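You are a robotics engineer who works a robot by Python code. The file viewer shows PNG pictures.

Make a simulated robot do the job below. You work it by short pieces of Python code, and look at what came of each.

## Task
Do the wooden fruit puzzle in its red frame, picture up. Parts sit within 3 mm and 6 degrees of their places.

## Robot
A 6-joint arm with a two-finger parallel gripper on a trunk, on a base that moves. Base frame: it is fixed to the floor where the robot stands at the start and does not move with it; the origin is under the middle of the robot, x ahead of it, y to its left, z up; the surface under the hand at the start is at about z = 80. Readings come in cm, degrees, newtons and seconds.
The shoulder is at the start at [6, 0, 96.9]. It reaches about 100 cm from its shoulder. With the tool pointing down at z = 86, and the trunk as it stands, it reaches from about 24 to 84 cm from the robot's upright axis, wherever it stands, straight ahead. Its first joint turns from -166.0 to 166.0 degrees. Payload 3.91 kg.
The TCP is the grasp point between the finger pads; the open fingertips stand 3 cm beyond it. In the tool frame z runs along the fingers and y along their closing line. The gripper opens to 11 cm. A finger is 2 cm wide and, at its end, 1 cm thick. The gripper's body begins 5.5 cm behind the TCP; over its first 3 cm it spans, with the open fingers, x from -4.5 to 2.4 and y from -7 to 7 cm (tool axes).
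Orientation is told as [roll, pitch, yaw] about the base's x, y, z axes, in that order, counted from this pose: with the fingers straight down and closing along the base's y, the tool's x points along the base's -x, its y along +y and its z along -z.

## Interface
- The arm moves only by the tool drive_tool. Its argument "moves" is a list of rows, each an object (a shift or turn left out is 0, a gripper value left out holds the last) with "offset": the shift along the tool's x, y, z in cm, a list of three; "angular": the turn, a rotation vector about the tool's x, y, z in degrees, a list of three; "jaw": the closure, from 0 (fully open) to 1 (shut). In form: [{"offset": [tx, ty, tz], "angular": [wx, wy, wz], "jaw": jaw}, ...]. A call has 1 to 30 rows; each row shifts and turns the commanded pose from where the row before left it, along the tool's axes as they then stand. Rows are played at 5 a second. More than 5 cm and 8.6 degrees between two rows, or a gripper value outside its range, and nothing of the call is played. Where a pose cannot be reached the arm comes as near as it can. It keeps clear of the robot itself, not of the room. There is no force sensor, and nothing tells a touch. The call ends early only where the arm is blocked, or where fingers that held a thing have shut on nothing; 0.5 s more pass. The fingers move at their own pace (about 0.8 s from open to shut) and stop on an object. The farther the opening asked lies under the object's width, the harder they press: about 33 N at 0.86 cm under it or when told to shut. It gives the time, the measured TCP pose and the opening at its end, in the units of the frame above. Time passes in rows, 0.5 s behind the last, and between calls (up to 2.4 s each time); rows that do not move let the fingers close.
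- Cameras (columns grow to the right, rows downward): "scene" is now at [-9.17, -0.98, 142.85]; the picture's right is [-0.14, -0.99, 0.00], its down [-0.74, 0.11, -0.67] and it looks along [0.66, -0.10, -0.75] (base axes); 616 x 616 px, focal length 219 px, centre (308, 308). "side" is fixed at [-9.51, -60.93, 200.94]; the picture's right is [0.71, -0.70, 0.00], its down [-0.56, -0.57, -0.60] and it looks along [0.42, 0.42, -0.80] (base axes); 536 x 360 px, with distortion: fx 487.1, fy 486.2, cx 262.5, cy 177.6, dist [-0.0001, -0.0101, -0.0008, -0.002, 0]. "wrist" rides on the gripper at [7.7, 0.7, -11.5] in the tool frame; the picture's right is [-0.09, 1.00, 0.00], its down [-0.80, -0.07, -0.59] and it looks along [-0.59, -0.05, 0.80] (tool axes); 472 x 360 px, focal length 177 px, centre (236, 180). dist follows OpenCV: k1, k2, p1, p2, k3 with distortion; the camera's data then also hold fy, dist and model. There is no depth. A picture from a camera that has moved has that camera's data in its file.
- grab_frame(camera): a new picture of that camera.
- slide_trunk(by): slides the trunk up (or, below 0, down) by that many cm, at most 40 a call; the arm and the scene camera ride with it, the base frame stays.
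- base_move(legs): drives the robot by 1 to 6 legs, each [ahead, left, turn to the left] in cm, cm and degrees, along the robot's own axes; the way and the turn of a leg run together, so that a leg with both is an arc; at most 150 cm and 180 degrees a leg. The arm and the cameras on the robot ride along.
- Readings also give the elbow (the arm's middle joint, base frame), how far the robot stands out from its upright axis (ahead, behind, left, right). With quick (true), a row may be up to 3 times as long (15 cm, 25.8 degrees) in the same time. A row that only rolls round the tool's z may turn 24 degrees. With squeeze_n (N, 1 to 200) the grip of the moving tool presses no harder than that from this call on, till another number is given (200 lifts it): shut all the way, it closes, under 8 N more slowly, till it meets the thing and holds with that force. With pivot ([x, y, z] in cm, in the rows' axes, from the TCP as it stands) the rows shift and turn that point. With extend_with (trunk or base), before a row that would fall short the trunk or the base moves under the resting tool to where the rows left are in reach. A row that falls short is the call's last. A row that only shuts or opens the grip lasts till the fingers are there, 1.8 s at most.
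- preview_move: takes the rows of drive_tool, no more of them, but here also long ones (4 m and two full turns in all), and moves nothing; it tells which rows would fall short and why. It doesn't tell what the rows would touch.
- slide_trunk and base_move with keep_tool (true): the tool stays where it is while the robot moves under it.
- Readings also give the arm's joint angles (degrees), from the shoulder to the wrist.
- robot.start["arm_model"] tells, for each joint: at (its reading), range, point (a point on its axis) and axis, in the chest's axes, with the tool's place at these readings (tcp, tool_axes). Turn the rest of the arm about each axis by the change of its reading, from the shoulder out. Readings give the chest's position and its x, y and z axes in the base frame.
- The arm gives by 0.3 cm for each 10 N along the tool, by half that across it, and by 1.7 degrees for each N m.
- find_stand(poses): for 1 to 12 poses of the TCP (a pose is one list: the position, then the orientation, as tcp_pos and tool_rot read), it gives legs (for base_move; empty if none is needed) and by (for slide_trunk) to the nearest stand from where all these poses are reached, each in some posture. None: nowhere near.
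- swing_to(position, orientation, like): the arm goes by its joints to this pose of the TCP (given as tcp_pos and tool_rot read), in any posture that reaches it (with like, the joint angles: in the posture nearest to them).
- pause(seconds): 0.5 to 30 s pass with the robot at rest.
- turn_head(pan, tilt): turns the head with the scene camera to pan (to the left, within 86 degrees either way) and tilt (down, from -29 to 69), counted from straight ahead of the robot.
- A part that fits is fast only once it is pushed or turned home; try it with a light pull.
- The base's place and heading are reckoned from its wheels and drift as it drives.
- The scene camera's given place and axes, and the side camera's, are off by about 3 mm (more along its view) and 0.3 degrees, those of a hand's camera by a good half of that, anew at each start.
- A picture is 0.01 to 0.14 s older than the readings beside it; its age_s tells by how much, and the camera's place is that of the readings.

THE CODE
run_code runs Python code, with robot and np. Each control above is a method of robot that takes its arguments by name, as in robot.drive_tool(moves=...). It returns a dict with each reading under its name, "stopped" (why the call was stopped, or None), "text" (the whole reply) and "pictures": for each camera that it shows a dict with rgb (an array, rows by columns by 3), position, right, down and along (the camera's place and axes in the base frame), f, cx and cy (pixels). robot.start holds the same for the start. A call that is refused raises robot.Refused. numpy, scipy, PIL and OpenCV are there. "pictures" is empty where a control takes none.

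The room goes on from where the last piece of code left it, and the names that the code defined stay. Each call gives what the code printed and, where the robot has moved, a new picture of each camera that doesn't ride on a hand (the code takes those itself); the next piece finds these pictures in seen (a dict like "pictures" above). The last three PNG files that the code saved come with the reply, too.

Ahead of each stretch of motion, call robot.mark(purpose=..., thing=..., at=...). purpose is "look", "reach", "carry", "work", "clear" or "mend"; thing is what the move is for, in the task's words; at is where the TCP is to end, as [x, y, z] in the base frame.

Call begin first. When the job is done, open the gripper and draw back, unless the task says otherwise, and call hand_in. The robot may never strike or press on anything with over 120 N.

Request:
begin()

```text
The code runs in /workdir/runs/start0.
time: 0.0
tcp_pos: [37.95, 31.52, 106.52]
tool_rot: [-0.1, 0.0, 0.0]
gripper_width: 11.01
joint angles: [-52.8, 20.0, 0.0, 81.3, 0.0, 78.7, 52.8]
elbow: [11.74, 7.84, 139.18]
trunk travel left (down, up): [-38.4, 15.6]
robot x, y, heading: [-0.05, 0.2, 0.0]
stands out: [43.0, 28.0, 40.5, 28.0]
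chest position: [0.05, 0.04, 96.92]
chest axes: [[1.0, 0.0, -0.0003], [0.0, 1.0, -0.001], [0.0003, 0.001, 1.0]]
head pan, tilt: [-8.2, 48.2]
at 0 s; pictures: scene, side
```

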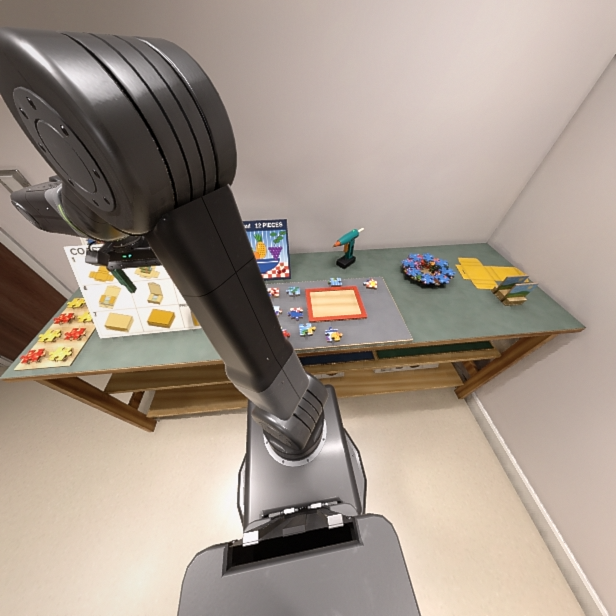

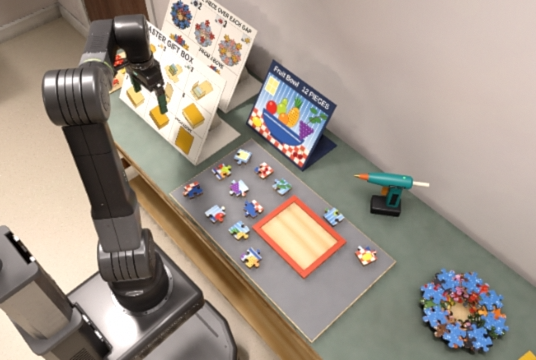

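```python
import cv2, json
from PIL import Image
print({k:v for k,v in robot.start.items() if k!='pictures'})
P={}
for c in ['scene','side','wrist']:
    r=robot.grab_frame(camera=c)
    P[c]=r['pictures'][c]
    print(c,{k:v for k,v in P[c].items() if k!='rgb'})
def save(name,im,scale=1,box=None):
    if box is not None:
        im=im[box[1]:box[3],box[0]:box[2]]
    im=np.clip(im,0,255).astype(np.uint8)
    if scale!=1: im=cv2.resize(im,None,fx=scale,fy=scale,interpolation=cv2.INTER_CUBIC)
    Image.fromarray(im).save(name)
save('a.png',P['side']['rgb'],4,(150,40,420,350))
save('b.png',P['scene']['rgb'],6,(230,210,430,360))
save('c.png',P['wrist']['rgb'],2)
```

```text
{'stopped': None, 'text': 'time: 0.0\ntcp_pos: [37.95, 31.52, 106.52]\ntool_rot: [-0.1, 0.0, 0.0]\ngripper_width: 11.01\njoint angles: [-52.8, 20.0, 0.0, 81.3, 0.0, 78.7, 52.8]\nelbow: [11.74, 7.84, 139.18]\ntrunk travel left (down, up): [-38.4, 15.6]\nrobot x, y, heading: [-0.05, 0.2, 0.0]\nstands out: [43.0, 28.0, 40.5, 28.0]\nchest position: [0.05, 0.04, 96.92]\nchest axes: [[1.0, 0.0, -0.0003], [0.0, 1.0, -0.001], [0.0003, 0.001, 1.0]]\nhead pan, tilt: [-8.2, 48.2]', 'time': 0.0, 'tcp_pos': [37.95, 31.52, 106.52], 'tool_rot': [-0.1, 0.0, 0.0], 'gripper_width': 11.01, 'joint angles': [-52.8, 20.0, 0.0, 81.3, 0.0, 78.7, 52.8], 'elbow': [11.74, 7.84, 139.18], 'trunk travel left (down, up)': [-38.4, 15.6], 'robot x, y, heading': [-0.05, 0.2, 0.0], 'stands out': [43.0, 28.0, 40.5, 28.0], 'chest position': [0.05, 0.04, 96.92], 'chest axes': [[1.0, 0.0, -0.0003], [0.0, 1.0, -0.001], [0.0003, 0.001, 1.0]], 'head pan, tilt': [-8.2, 48.2], 'arm_model': {'at': [-52.85, 19.97, 0.0, 81.34, 0.0, 78.68, 52.85], 'range': [[-164.0, 164.0], [-84.0, 118.0], [0.0, 0.0], [2.0, 152.0], [-164.0, 164.0], [-115.0, 115.0], [-172.0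, 172.0]], 'point': [[5.97, -0.08, -17.99], [5.97, -0.09, 0.01], [8.62, 3.41, 12.14], [11.99, 7.83, 42.15], [18.22, 16.06, 34.99], [37.9, 31.26, 30.21], [37.91, 31.27, 23.21]], 'axis': [[0.0003, 0.001, -1.0], [-0.7971, 0.6039, 0.0003], [0.0, 0.0, 0.0], [-0.7971, 0.6039, 0.0003], [0.5922, 0.7817, -0.1953], [-0.7971, 0.6039, 0.0003], [0.0004, 0.001, -1.0]], 'slides': [False, False, False, False, False, False, False], 'tcp': [37.91, 31.28, 9.71], 'tool_axes': [[-1.0, 0.0, -0.0004], [0.0, 1.0, 0.001], [0.0004, 0.001, -1.0]]}}
scene {'position': array([ -9.17,  -0.98, 142.85]), 'right': array([-0.1423, -0.9898,  0.001 ]), 'down': array([-0.7386,  0.1055, -0.6658]), 'along': array([ 0.6589, -0.0955, -0.7461]), 'f': 219.2, 'cx': 308.0, 'cy': 308.0, 'age_s': 0.054}
side {'position': array([ -9.51, -60.93, 200.94]), 'right': array([ 0.712 , -0.7022,  0.    ]), 'down': array([-0.5642, -0.572 , -0.5953]), 'along': array([ 0.4181,  0.4239, -0.8035]), 'f': 487.1, 'cx': 262.5, 'cy': 177.6, 'fy': 486.2, 'dist': array([-0.0001, -0.0101, -0.0008, -0.002 ,  0.    ]), 'model': 'radial', 'age_s': 0.109}
wrist {'position': array([ 30.31,  32.18, 117.91]), 'right': array([ 0.0872,  0.9962, -0.0029]), 'down': array([ 0.8005, -0.0684,  0.5953]), 'along': array([ 0.5929, -0.0542, -0.8034]), 'f': 177.0, 'cx': 236.0, 'cy': 180.0, 'age_s': 0.047}
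at 0 s; pictures: a.png, b.png, c.png
```

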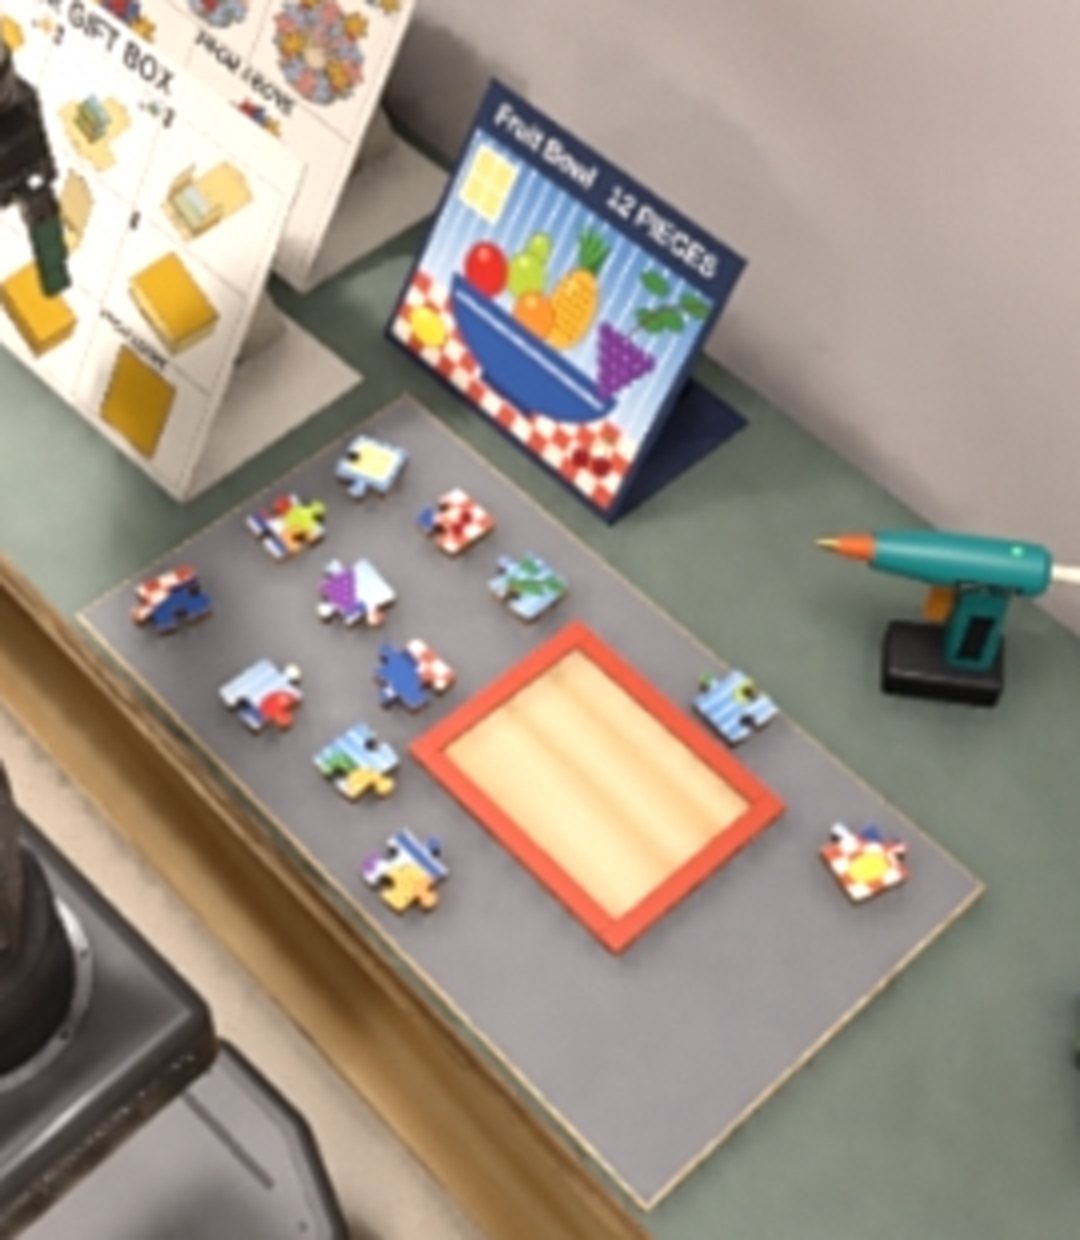

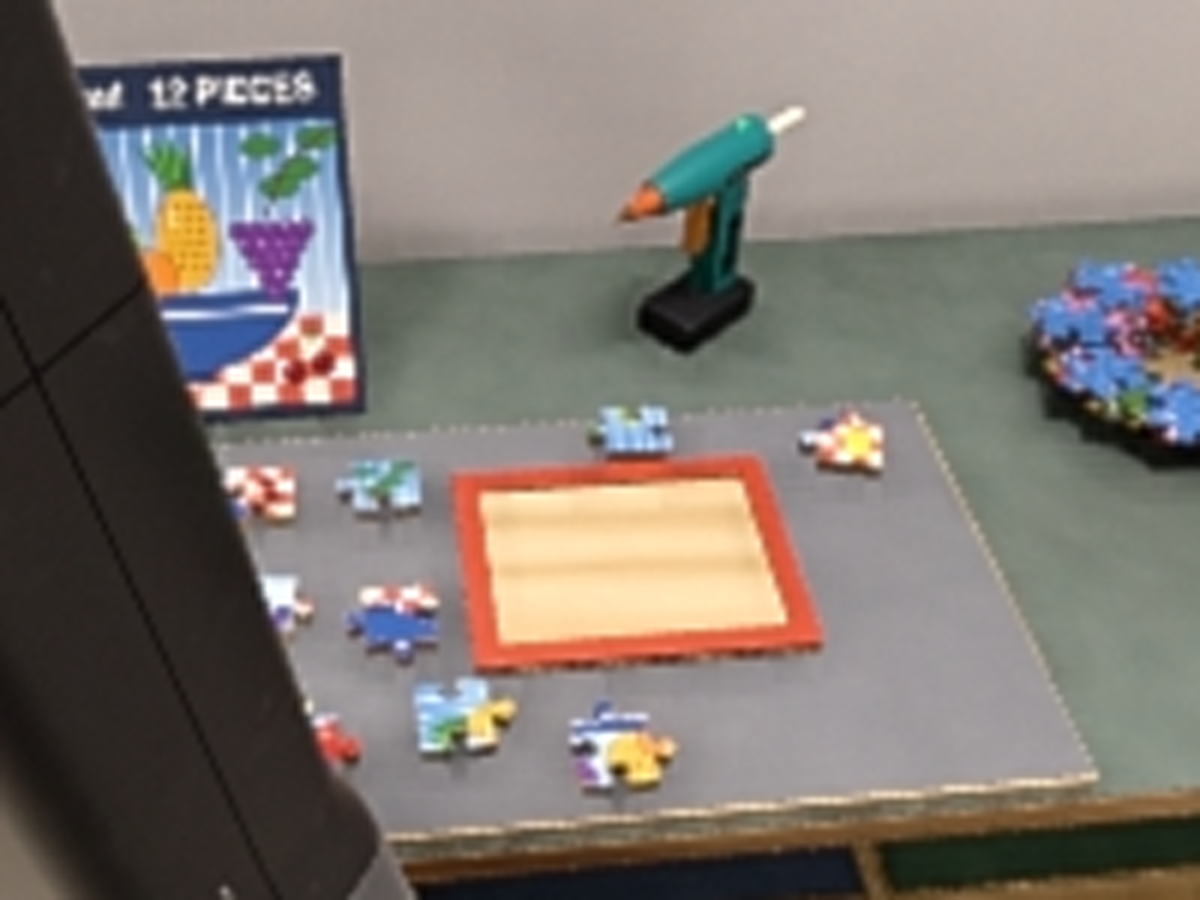

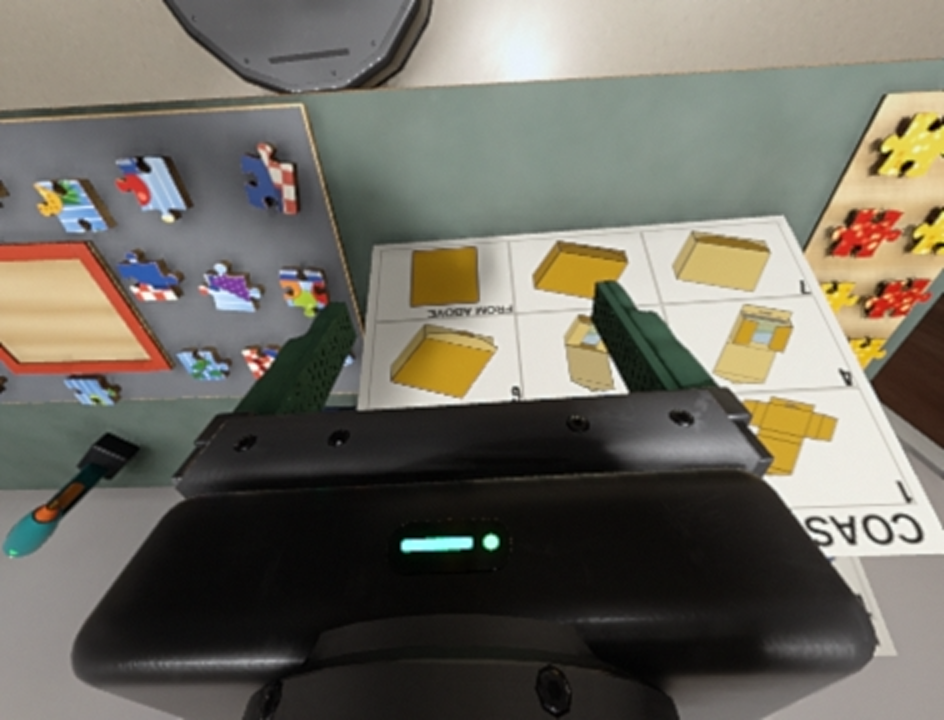

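```python
from scipy.spatial.transform import Rotation as Rot
from scipy import ndimage as ndi, optimize as opt
def grab(c,n=6):
    ims=[];
    for i in range(n):
        r=robot.grab_frame(camera=c); p=r['pictures'][c]; ims.append(p['rgb'].astype(np.float32))
    p=dict(p); p['rgb']=np.mean(ims,0); p['read']={k:v for k,v in r.items() if k not in('pictures','text')}
    return p
def proj(p,X):
    X=np.asarray(X,float); d=X-p['position']
    z=d@p['along']; x=d@p['right']/z; y=d@p['down']/z
    if 'dist' in p:
        k1,k2,p1,p2,k3=p['dist']; r2=x*x+y*y; k=1+k1*r2+k2*r2**2+k3*r2**3
        x,y=x*k+2*p1*x*y+p2*(r2+2*x*x), y*k+p1*(r2+2*y*y)+2*p2*x*y
    return np.stack([p['f']*x+p['cx'],p.get('fy',p['f'])*y+p['cy']],-1)
def ray(p,uv):
    uv=np.asarray(uv,float)
    x=(uv[...,0]-p['cx'])/p['f']; y=(uv[...,1]-p['cy'])/p.get('fy',p['f'])
    if 'dist' in p:
        k1,k2,p1,p2,k3=p['dist']; x0,y0=x,y
        for i in range(8):
            r2=x*x+y*y; k=1+k1*r2+k2*r2**2+k3*r2**3
            x,y=(x0-2*p1*x*y-p2*(r2+2*x*x))/k,(y0-p1*(r2+2*y*y)-2*p2*x*y)/k
    return x[...,None]*p['right']+y[...,None]*p['down']+p['along']
def back(p,uv,z):
    d=ray(p,uv); t=(z-p['position'][2])/d[...,2]
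    return p['position']+d*t[...,None]
def ortho(p,x0,x1,y0,y1,z,s=20,interp=cv2.INTER_CUBIC):
    # up = +x, right = -y
    xs=x1-(np.arange(int(round((x1-x0)*s)))+.5)/s; ys=y1-(np.arange(int(round((y1-y0)*s)))+.5)/s
    X=np.stack(np.broadcast_arrays(xs[:,None],ys[None,:],z),-1)
    uv=proj(p,X).astype(np.float32)-PO
    uv[((X-p['position'])@p['along'])<0.5]=-100
    return cv2.remap(p['rgb'].astype(np.float32),uv[...,0],uv[...,1],interp)
PO=0.5
S0=grab('side',12); C0=grab('scene',12); W0=grab('wrist',12)
print(W0['read'])
save('a.png',ortho(S0,25,80,-55,25,81,18))
save('b.png',ortho(C0,25,80,-55,25,81,18))
save('c.png',ortho(W0,25,80,-55,25,81,18))
```

```text
{'stopped': None, 'taken': ''}
at 0 s; pictures: a.png, b.png, c.png
```

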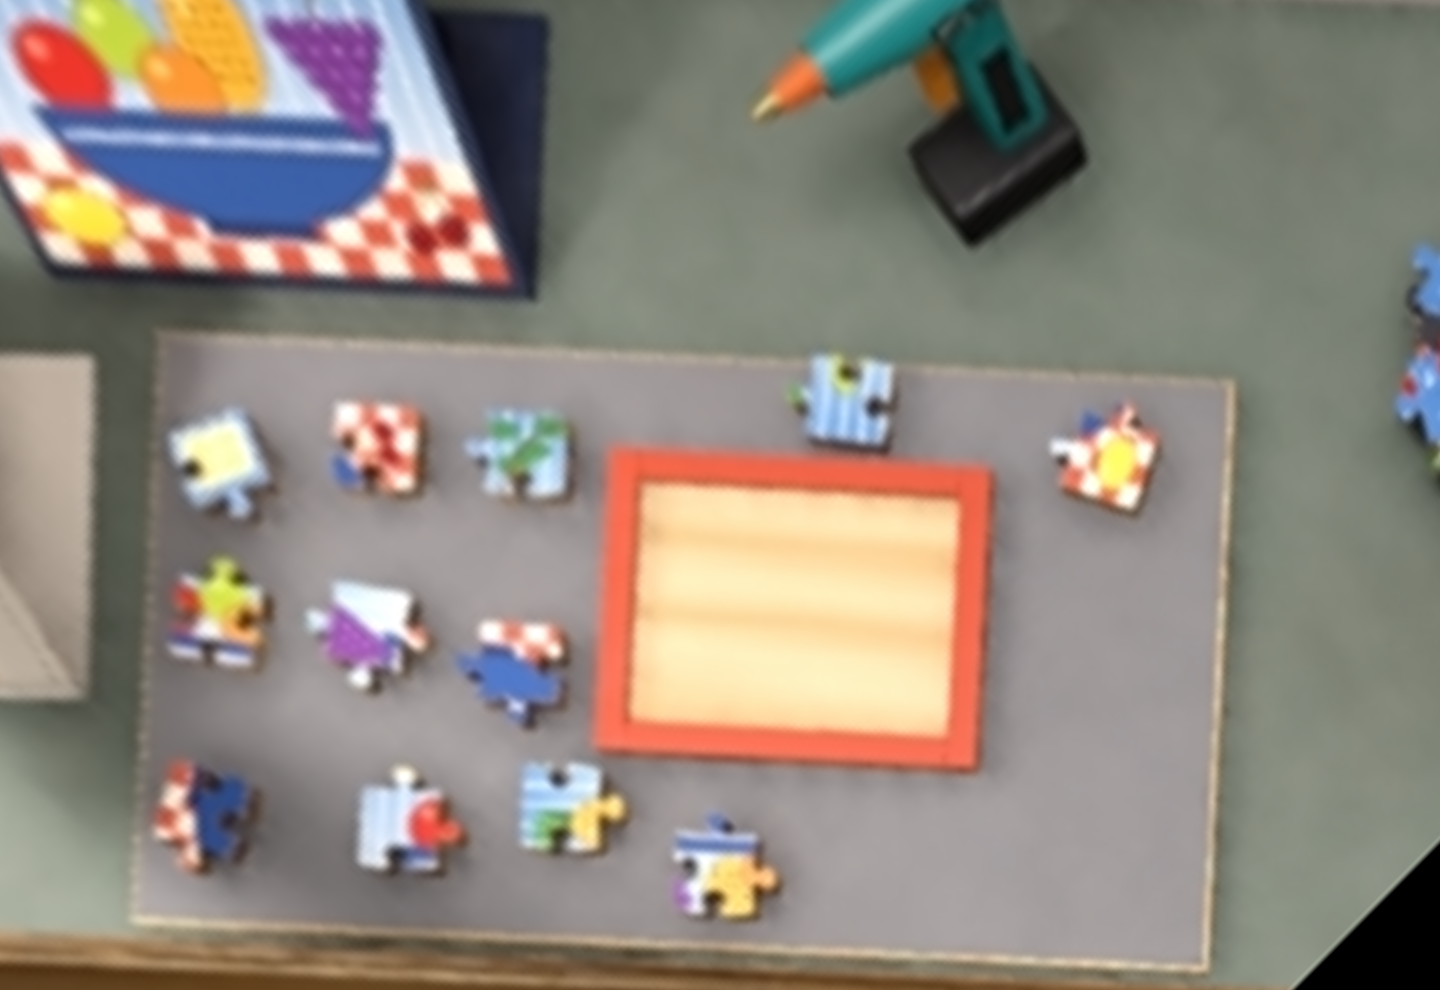

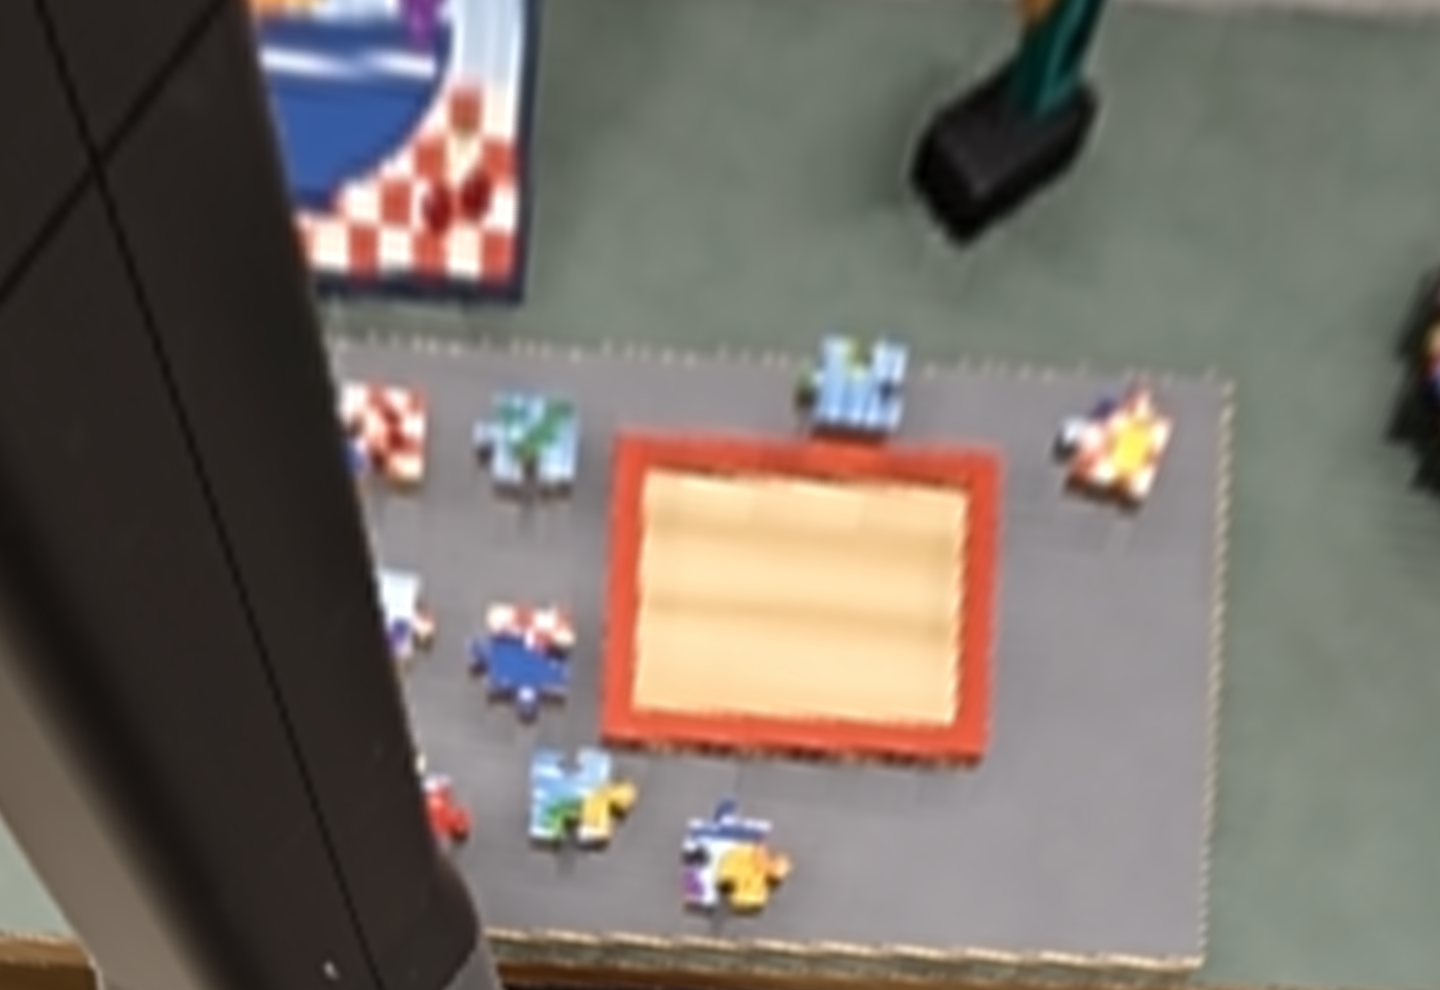

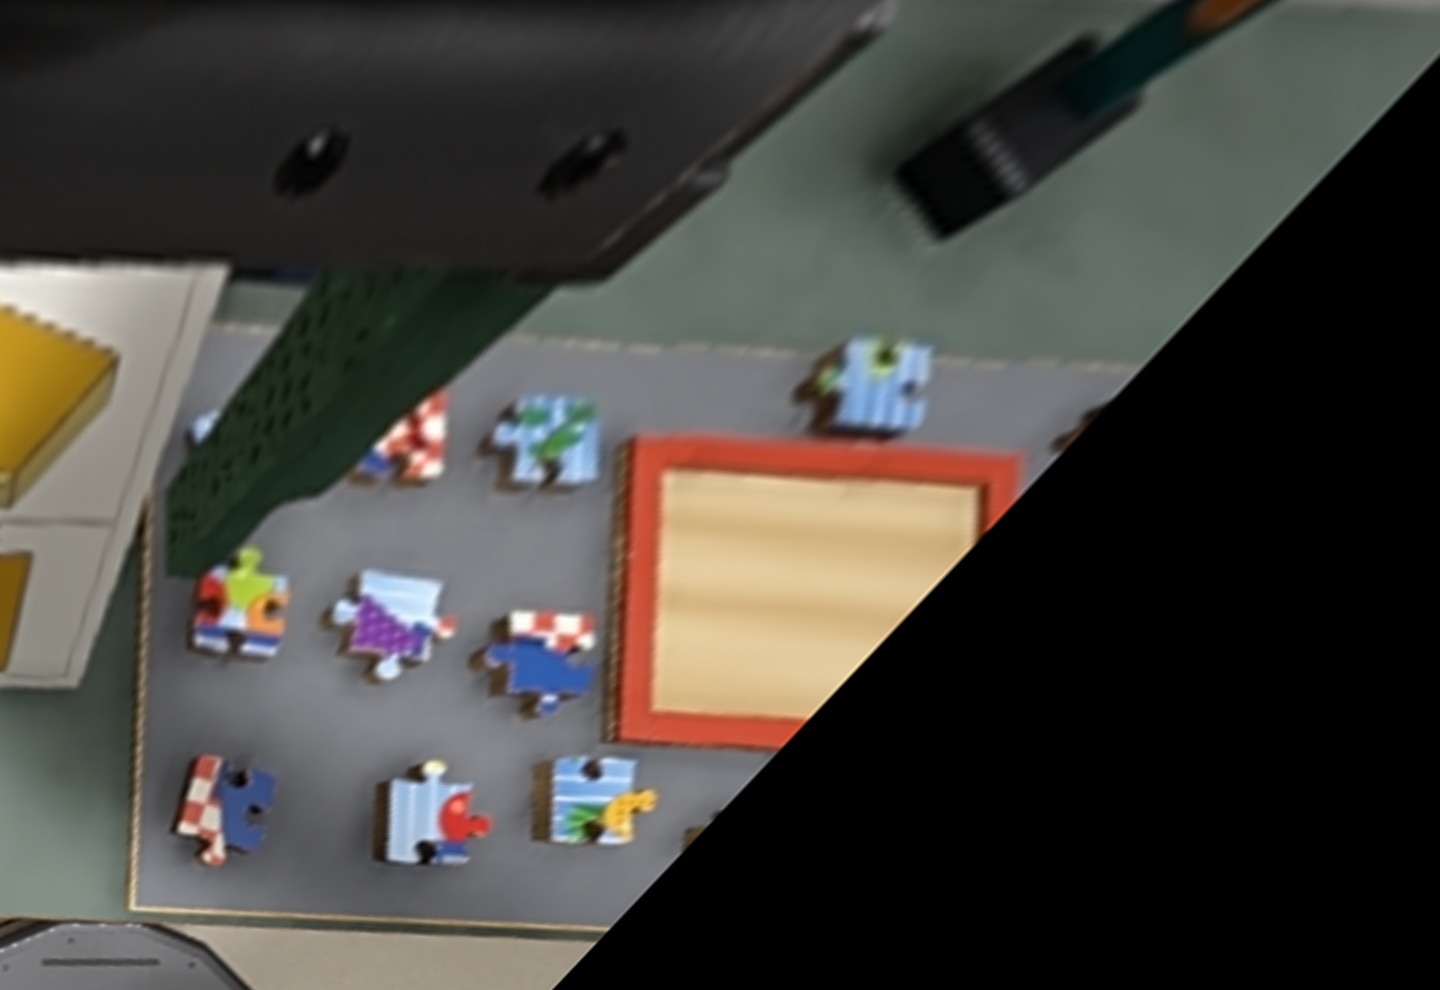

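```python
save('a.png',S0['rgb'],6,(70,0,270,180))
save('b.png',C0['rgb'],6,(0,160,220,350))
save('c.png',W0['rgb'],3)
```

```text
at 0 s; pictures: a.png, b.png, c.png
```

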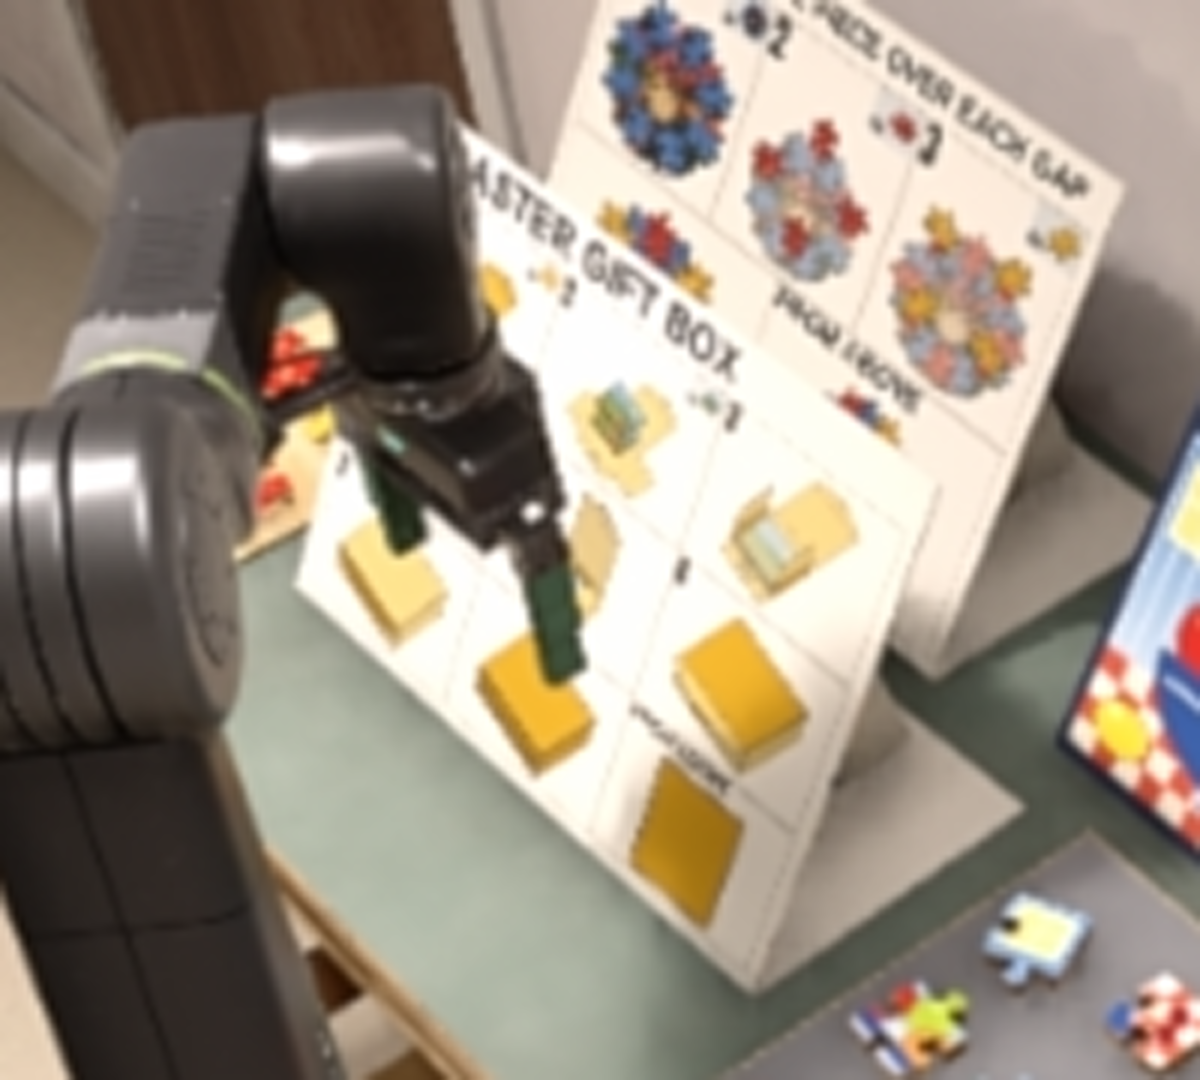

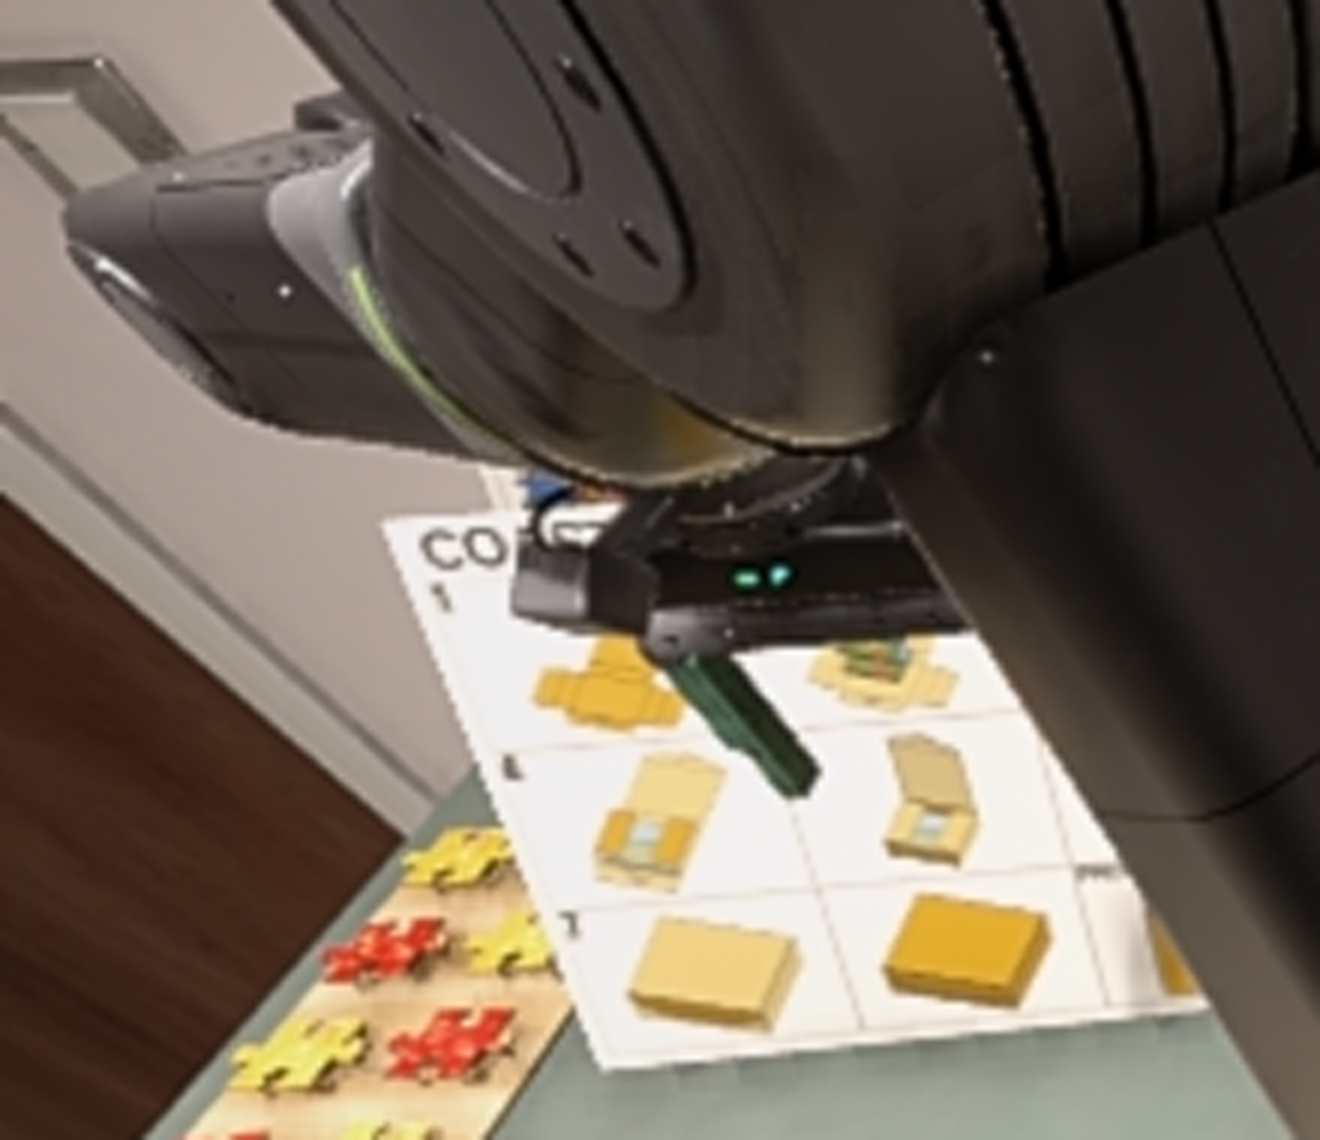

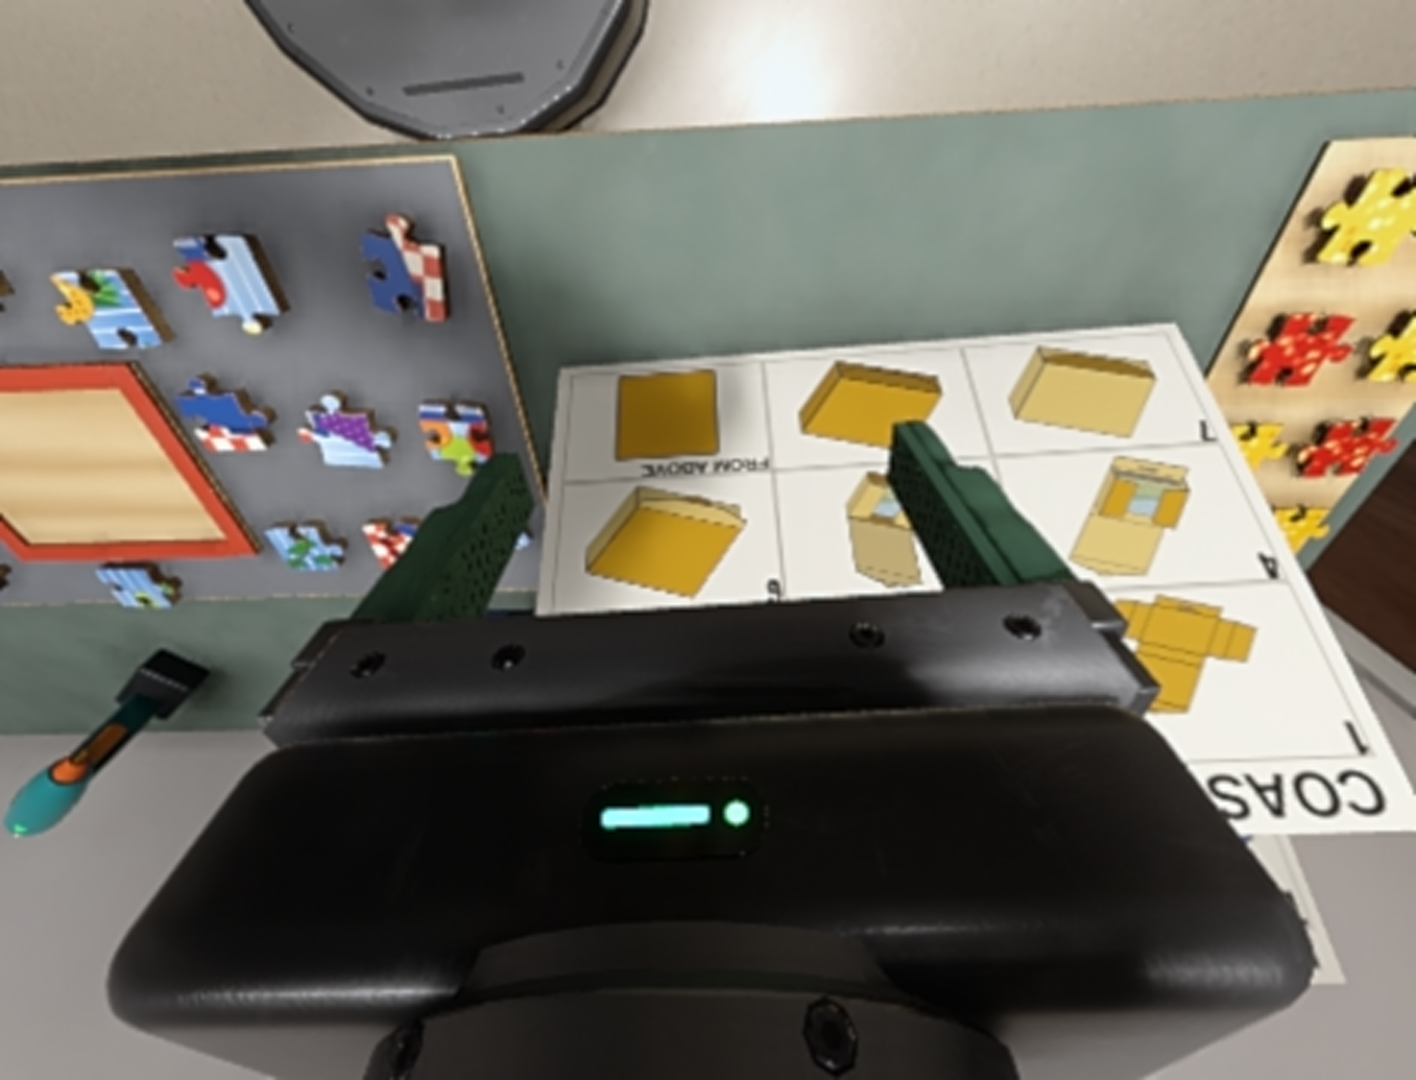

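```python
def tri(obs):
    A=np.zeros((3,3)); b=np.zeros(3)
    for p,uv in obs:
        d=ray(p,uv); d/=np.linalg.norm(d); M=np.eye(3)-np.outer(d,d); A+=M; b+=M@p['position']
    X=np.linalg.solve(A,b)
    return X.round(2),[(proj(p,X)-uv).round(1) for p,uv in obs]
s=lambda u,v:(S0,np.array([70+u/6,v/6])); c=lambda u,v:(C0,np.array([u/6,160+v/6])); w=lambda u,v:(W0,np.array([u/3,v/3]))
print('BL',tri([s(295,588),c(604,1072),w(1176,322)]))
print('BR',tri([s(752,992),w(560,367)]))
BL=tri([s(295,588),c(604,1072),w(1176,322)])[0]; BR=tri([s(752,992),w(560,367)])[0]
for z in [100,103,106,109,112]:
    print(z,back(S0,s(935,480)[1],z).round(1),back(C0,c(383,522)[1],z).round(1))
# ortho->pixel
def o(p,u,v): return (p,proj(p,[80-v/18,25-u/18,81]))
print('frame TL',tri([o(S0,611,448),o(C0,617,433),o(W0,637,437)]))
print('frame BL',tri([o(S0,596,745),o(C0,602,733),o(W0,621,735)]))
print('frame TR',tri([o(S0,993,468),o(C0,1001,453),o(W0,1020,457)]))
print('J',tri([o(S0,360,865),o(W0,388,860)]))
print('G',tri([o(S0,411,591),o(W0,441,582),o(C0,417,575)]))
print('mat',tri([o(S0,133,917),o(W0,132,908)]))
# box
s2=lambda u,v:(S0,np.array([150+u/4,40+v/4])); c2=lambda u,v:(C0,np.array([230+u/6,210+v/6]))
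print('box TR',tri([s2(746,262),c2(342,55)]),'BR',tri([s2(610,522),c2(365,410)]))
print('glue tip',tri([s2(815,543),c2(617,220)]))
# gripper extents in tool frame
tcp0=np.array(robot.start['tcp_pos'])
for uv in [(110,985),(1312,960),(262,720),(1157,688)]:
    d=ray(W0,np.array(uv)/3); t=(tcp0[0]-2.4-W0['position'][0])/d[0]; print((W0['position']+t*d-tcp0).round(1))
for uv in [(497,453),(518,453),(893,425),(919,421)]:
    d=ray(W0,np.array(uv)/3); t=(tcp0[2]-3-W0['position'][2])/d[2]; print((W0['position']+t*d-tcp0).round(2))
```

```text
BL (array([42.34, 62.9 , 80.08]), [array([ 0.7, -0.4]), array([0. , 0.1]), array([ 0.8, -1.3])])
BR (array([41.62, 20.66, 80.73]), [array([ 0.4, -0.4]), array([-0. , -0.8])])
100 [ 61.   26.3 100. ] [ 68.8  73.6 100. ]
103 [ 58.9  23.7 103. ] [ 63.4  68.4 103. ]
106 [ 56.8  21.1 106. ] [ 57.9  63.1 106. ]
109 [ 54.7  18.6 109. ] [ 52.5  57.9 109. ]
112 [ 52.6  16.  112. ] [ 47.   52.7 112. ]
frame TL (array([54.88, -9.22, 81.93]), [array([ 0.3, -0.8]), array([0.2, 0.1]), array([-0.1, -0.6])])
frame BL (array([38.65, -8.4 , 81.81]), [array([ 0.8, -0.9]), array([ 0.2, -0. ]), array([-0.3, -1.7])])
frame TR (array([ 53.92, -30.26,  81.75]), [array([ 0.5, -0.9]), array([0.1, 0.2]), array([-0.3, -0.6])])
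J (array([31.88,  4.39, 82.07]), [array([ 0.9, -0.6]), array([-0.4, -1.9])])
G (array([46.86,  1.67, 82.23]), [array([ 0.3, -0.8]), array([-0. , -0.9]), array([0.3, 0.1])])
mat (array([29.34, 17.67, 80.82]), [array([ 0.7, -0.3]), array([-0. , -1.6])])
box TR (array([ 75.61,  -4.82, 101.23]), [array([-0. , -0.3]), array([0.1, 0.1])]) BR (array([64.07, -4.08, 80.4 ]), [array([ 0. , -0.2]), array([0.1, 0.1])])
glue tip (array([ 64.36, -21.62,  94.26]), [array([-0. , -0.6]), array([0.2, 0.3])])
[-2.4 -4.9 10. ]
[-2.4  4.7 10.1]
[-2.4 -5.4  7.4]
[-2.4  5.2  7.6]
[-0.81 -6.36 -3.  ]
[-0.76 -5.73 -3.  ]
[-0.7  5.4 -3. ]
[-0.76  6.14 -3.  ]
at 0 s; pictures: none, as the robot has not moved
```

```python
R0=np.diag([-1.,1,-1])
def Rt(yaw,tilt=0):  # tilt>0: wrist leans toward the camera side
    return Rot.from_euler('z',yaw,degrees=True).as_matrix()@Rot.from_euler('y',-tilt,degrees=True).as_matrix()@R0
def Rread(rpy): return Rot.from_euler('xyz',rpy,degrees=True).as_matrix()@R0
CMD=dict(q=np.array([*robot.start['tcp_pos'],0.,0.]),w=11.0)   # x,y,z,yaw,tilt
LOG=[]
def jaw(w): return float(np.clip(1-w/11.0,0,1))
def mkrows(qs,ws,q0):
    rows=[]; 
    for q,w in zip(qs,ws):
        Ra=Rt(*q0[3:]); Rb=Rt(*q[3:])
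        row=dict(offset=(Ra.T@(q[:3]-q0[:3])).round(4).tolist(),angular=Rot.from_matrix(Ra.T@Rb).as_rotvec(degrees=True).round(4).tolist())
        if w is not None: row['jaw']=jaw(w)
        rows.append(row); q0=q
    return rows
def play(qs,ws=None,**kw):
    qs=[np.array(list(q)+[0]*(5-len(q)),float) for q in qs]
    if ws is None: ws=[None]*len(qs)
    r=robot.drive_tool(moves=mkrows(qs,ws,CMD['q']),**kw)
    CMD['q']=qs[-1].copy()
    for w in ws:
        if w is not None: CMD['w']=w
    CMD['r']={k:v for k,v in r.items() if k!='pictures'}
    LOG.append((CMD['q'].copy(),CMD['r']))
    print('t',r['time'],'n',len(qs),'cmd',CMD['q'].round(2),'read',r['tcp_pos'],r['tool_rot'],'w',r['gripper_width'],'stopped',r['stopped'])
    if r['stopped']: print(r['text'])
    return r
def line(q1,v=4.0,om=8.0,q0=None):
    q0=CMD['q'] if q0 is None else q0; q1=np.array(list(q1)+[0]*(5-len(q1)),float)
    L=max(np.linalg.norm(q1[:3]-q0[:3])/v,np.linalg.norm(q1[3:]-q0[3:])/om)
    n=int(np.ceil(L+1)); wt=np.ones(n); wt[0]=wt[-1]=.5
    return [q0+(q1-q0)*t for t in np.cumsum(wt)/wt.sum()]
V={}
def look(name,n=8):
    p=grab('wrist',n); p['cmd']=CMD['q'].copy(); p['read']=CMD['r']; V[name]=p; return p
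W0['cmd']=CMD['q'].copy(); W0['read']={k:v for k,v in robot.start.items() if k!='pictures'}; V['w0']=W0
robot.mark(purpose='reach',thing='cherry corner piece of the fruit puzzle',at=[54.6,4.3,84.5])
qs=line([45,8,99,0])
r=play(qs,list(np.linspace(11,6.4,len(qs)+1)[1:]))
print(r['text'], r['pictures'].keys())
p=look('w1')
print({k:v for k,v in p.items() if k not in('rgb','read')})
save('a.png',p['rgb'][::-1,::-1],3)
save('b.png',ortho(p,28,63,-32,18,82.15,28))
```

```text
t 2.1 n 8 cmd [45.  8. 99.  0.  0.] read [44.95, 7.93, 99.03] [0.1, 0.1, 0.2] w 6.39 stopped None
time: 2.1
tcp_pos: [44.95, 7.93, 99.03]
tool_rot: [0.1, 0.1, 0.2]
gripper_width: 6.39
joint angles: [-20.8, 18.1, 0.0, 96.9, 0.1, 65.0, 20.6]
elbow: [14.06, 3.0, 139.28]
joints allow a turn about the tool's z of: [150.0, -190.0]
trunk travel left (down, up): [-38.4, 15.6]
robot x, y, heading: [-0.05, 0.2, 0.0]
stands out: [49.6, 28.0, 28.0, 28.0]
chest position: [0.01, 0.0, 96.88]
chest axes: [[1.0, 0.0, -0.0005], [0.0, 1.0, -0.0003], [0.0005, 0.0003, 1.0]]
head pan, tilt: [-8.2, 48.2] dict_keys([])
{'position': array([ 37.24,   8.47, 110.28]), 'right': array([0.0832, 0.9966, 0.0025]), 'down': array([ 0.8021, -0.0684,  0.5932]), 'along': array([ 0.5914, -0.0474, -0.805 ]), 'f': 177.0, 'cx': 236.0, 'cy': 180.0, 'age_s': 0.021, 'cmd': array([45.,  8., 99.,  0.,  0.])}
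at 2 s; pictures: scene, side, a.png, b.png
```

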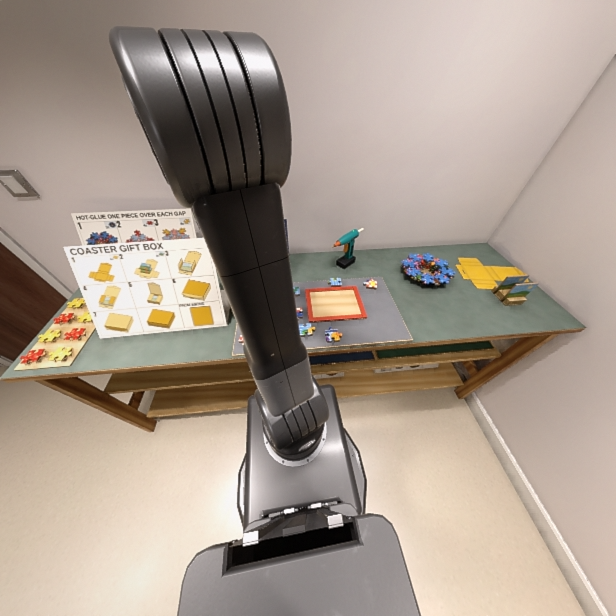

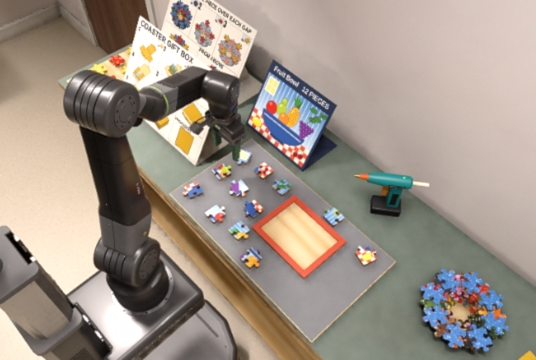

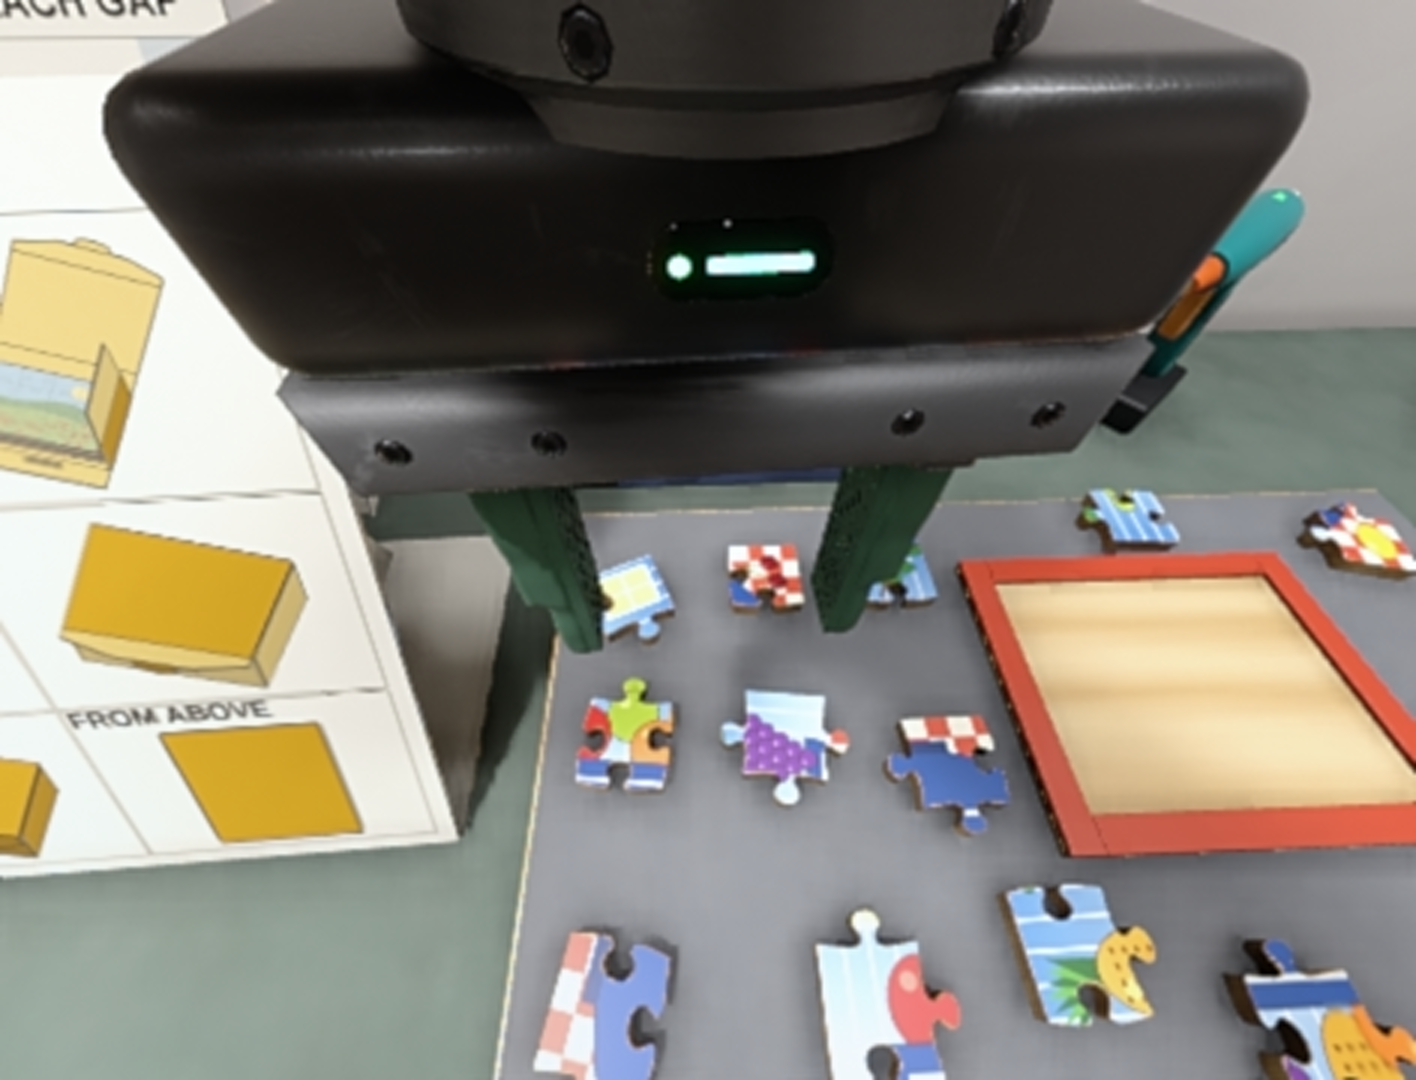

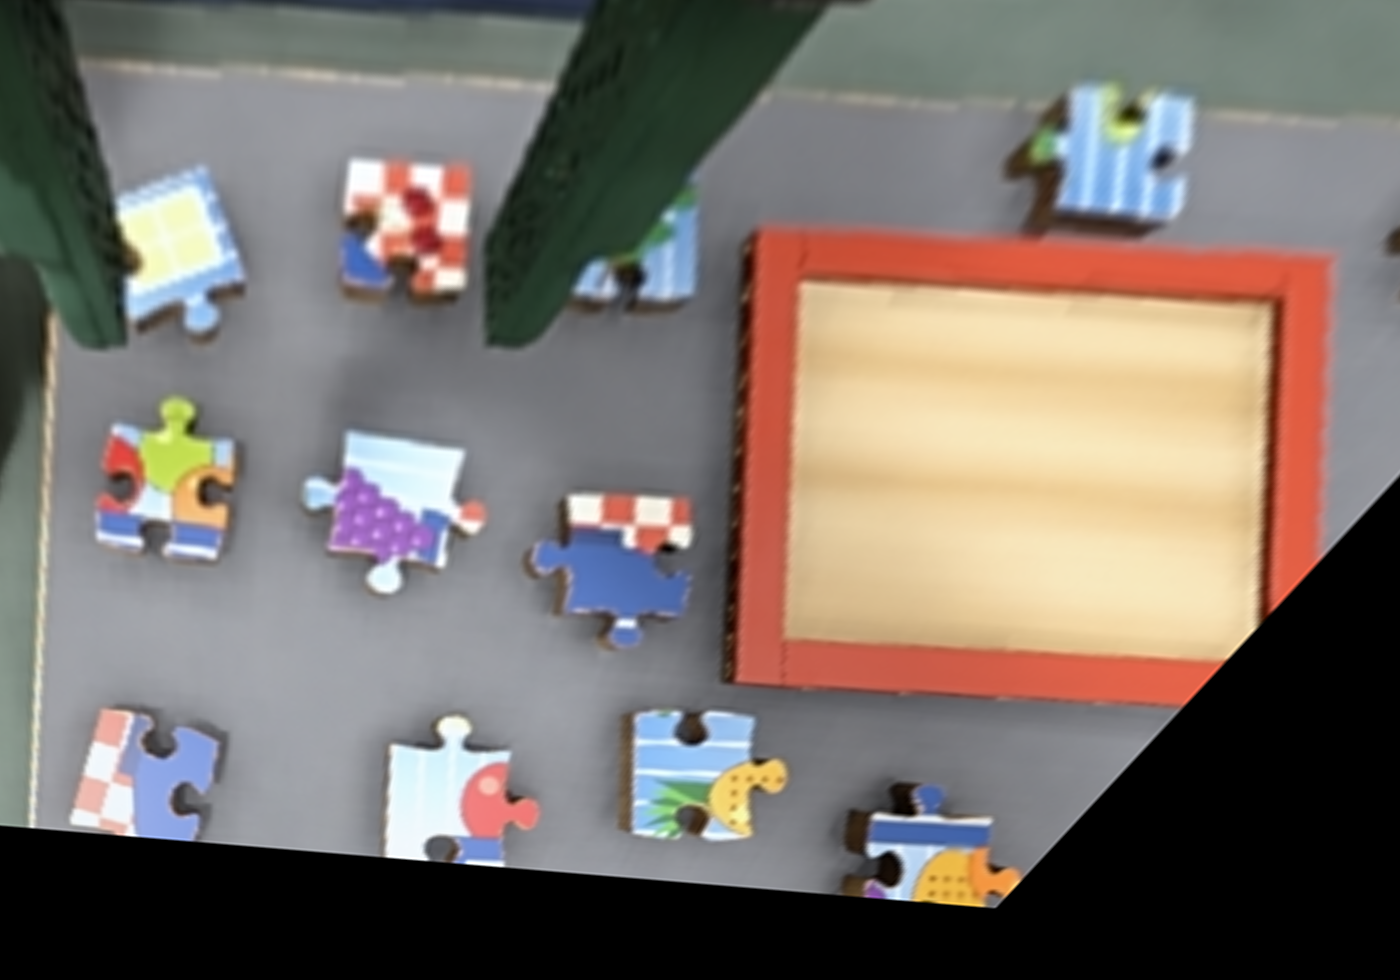

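```python
S1=grab('side',8)
r=play(line([54.8,3.7,88.0,-1]))
p=look('B_pre')
save('a.png',p['rgb'][::-1,::-1],3)
save('b.png',ortho(p,38,60,-12,18,82.15,45))
save('c.png',grab('side',6)['rgb'],6,(130,50,330,210))
```

```text
t 4.2 n 5 cmd [54.8  3.7 88.  -1.   0. ] read [54.94, 3.54, 88.11] [-0.1, 0.0, -0.9] w 6.39 stopped None
at 4 s; pictures: scene, side, a.png, b.png, c.png
```

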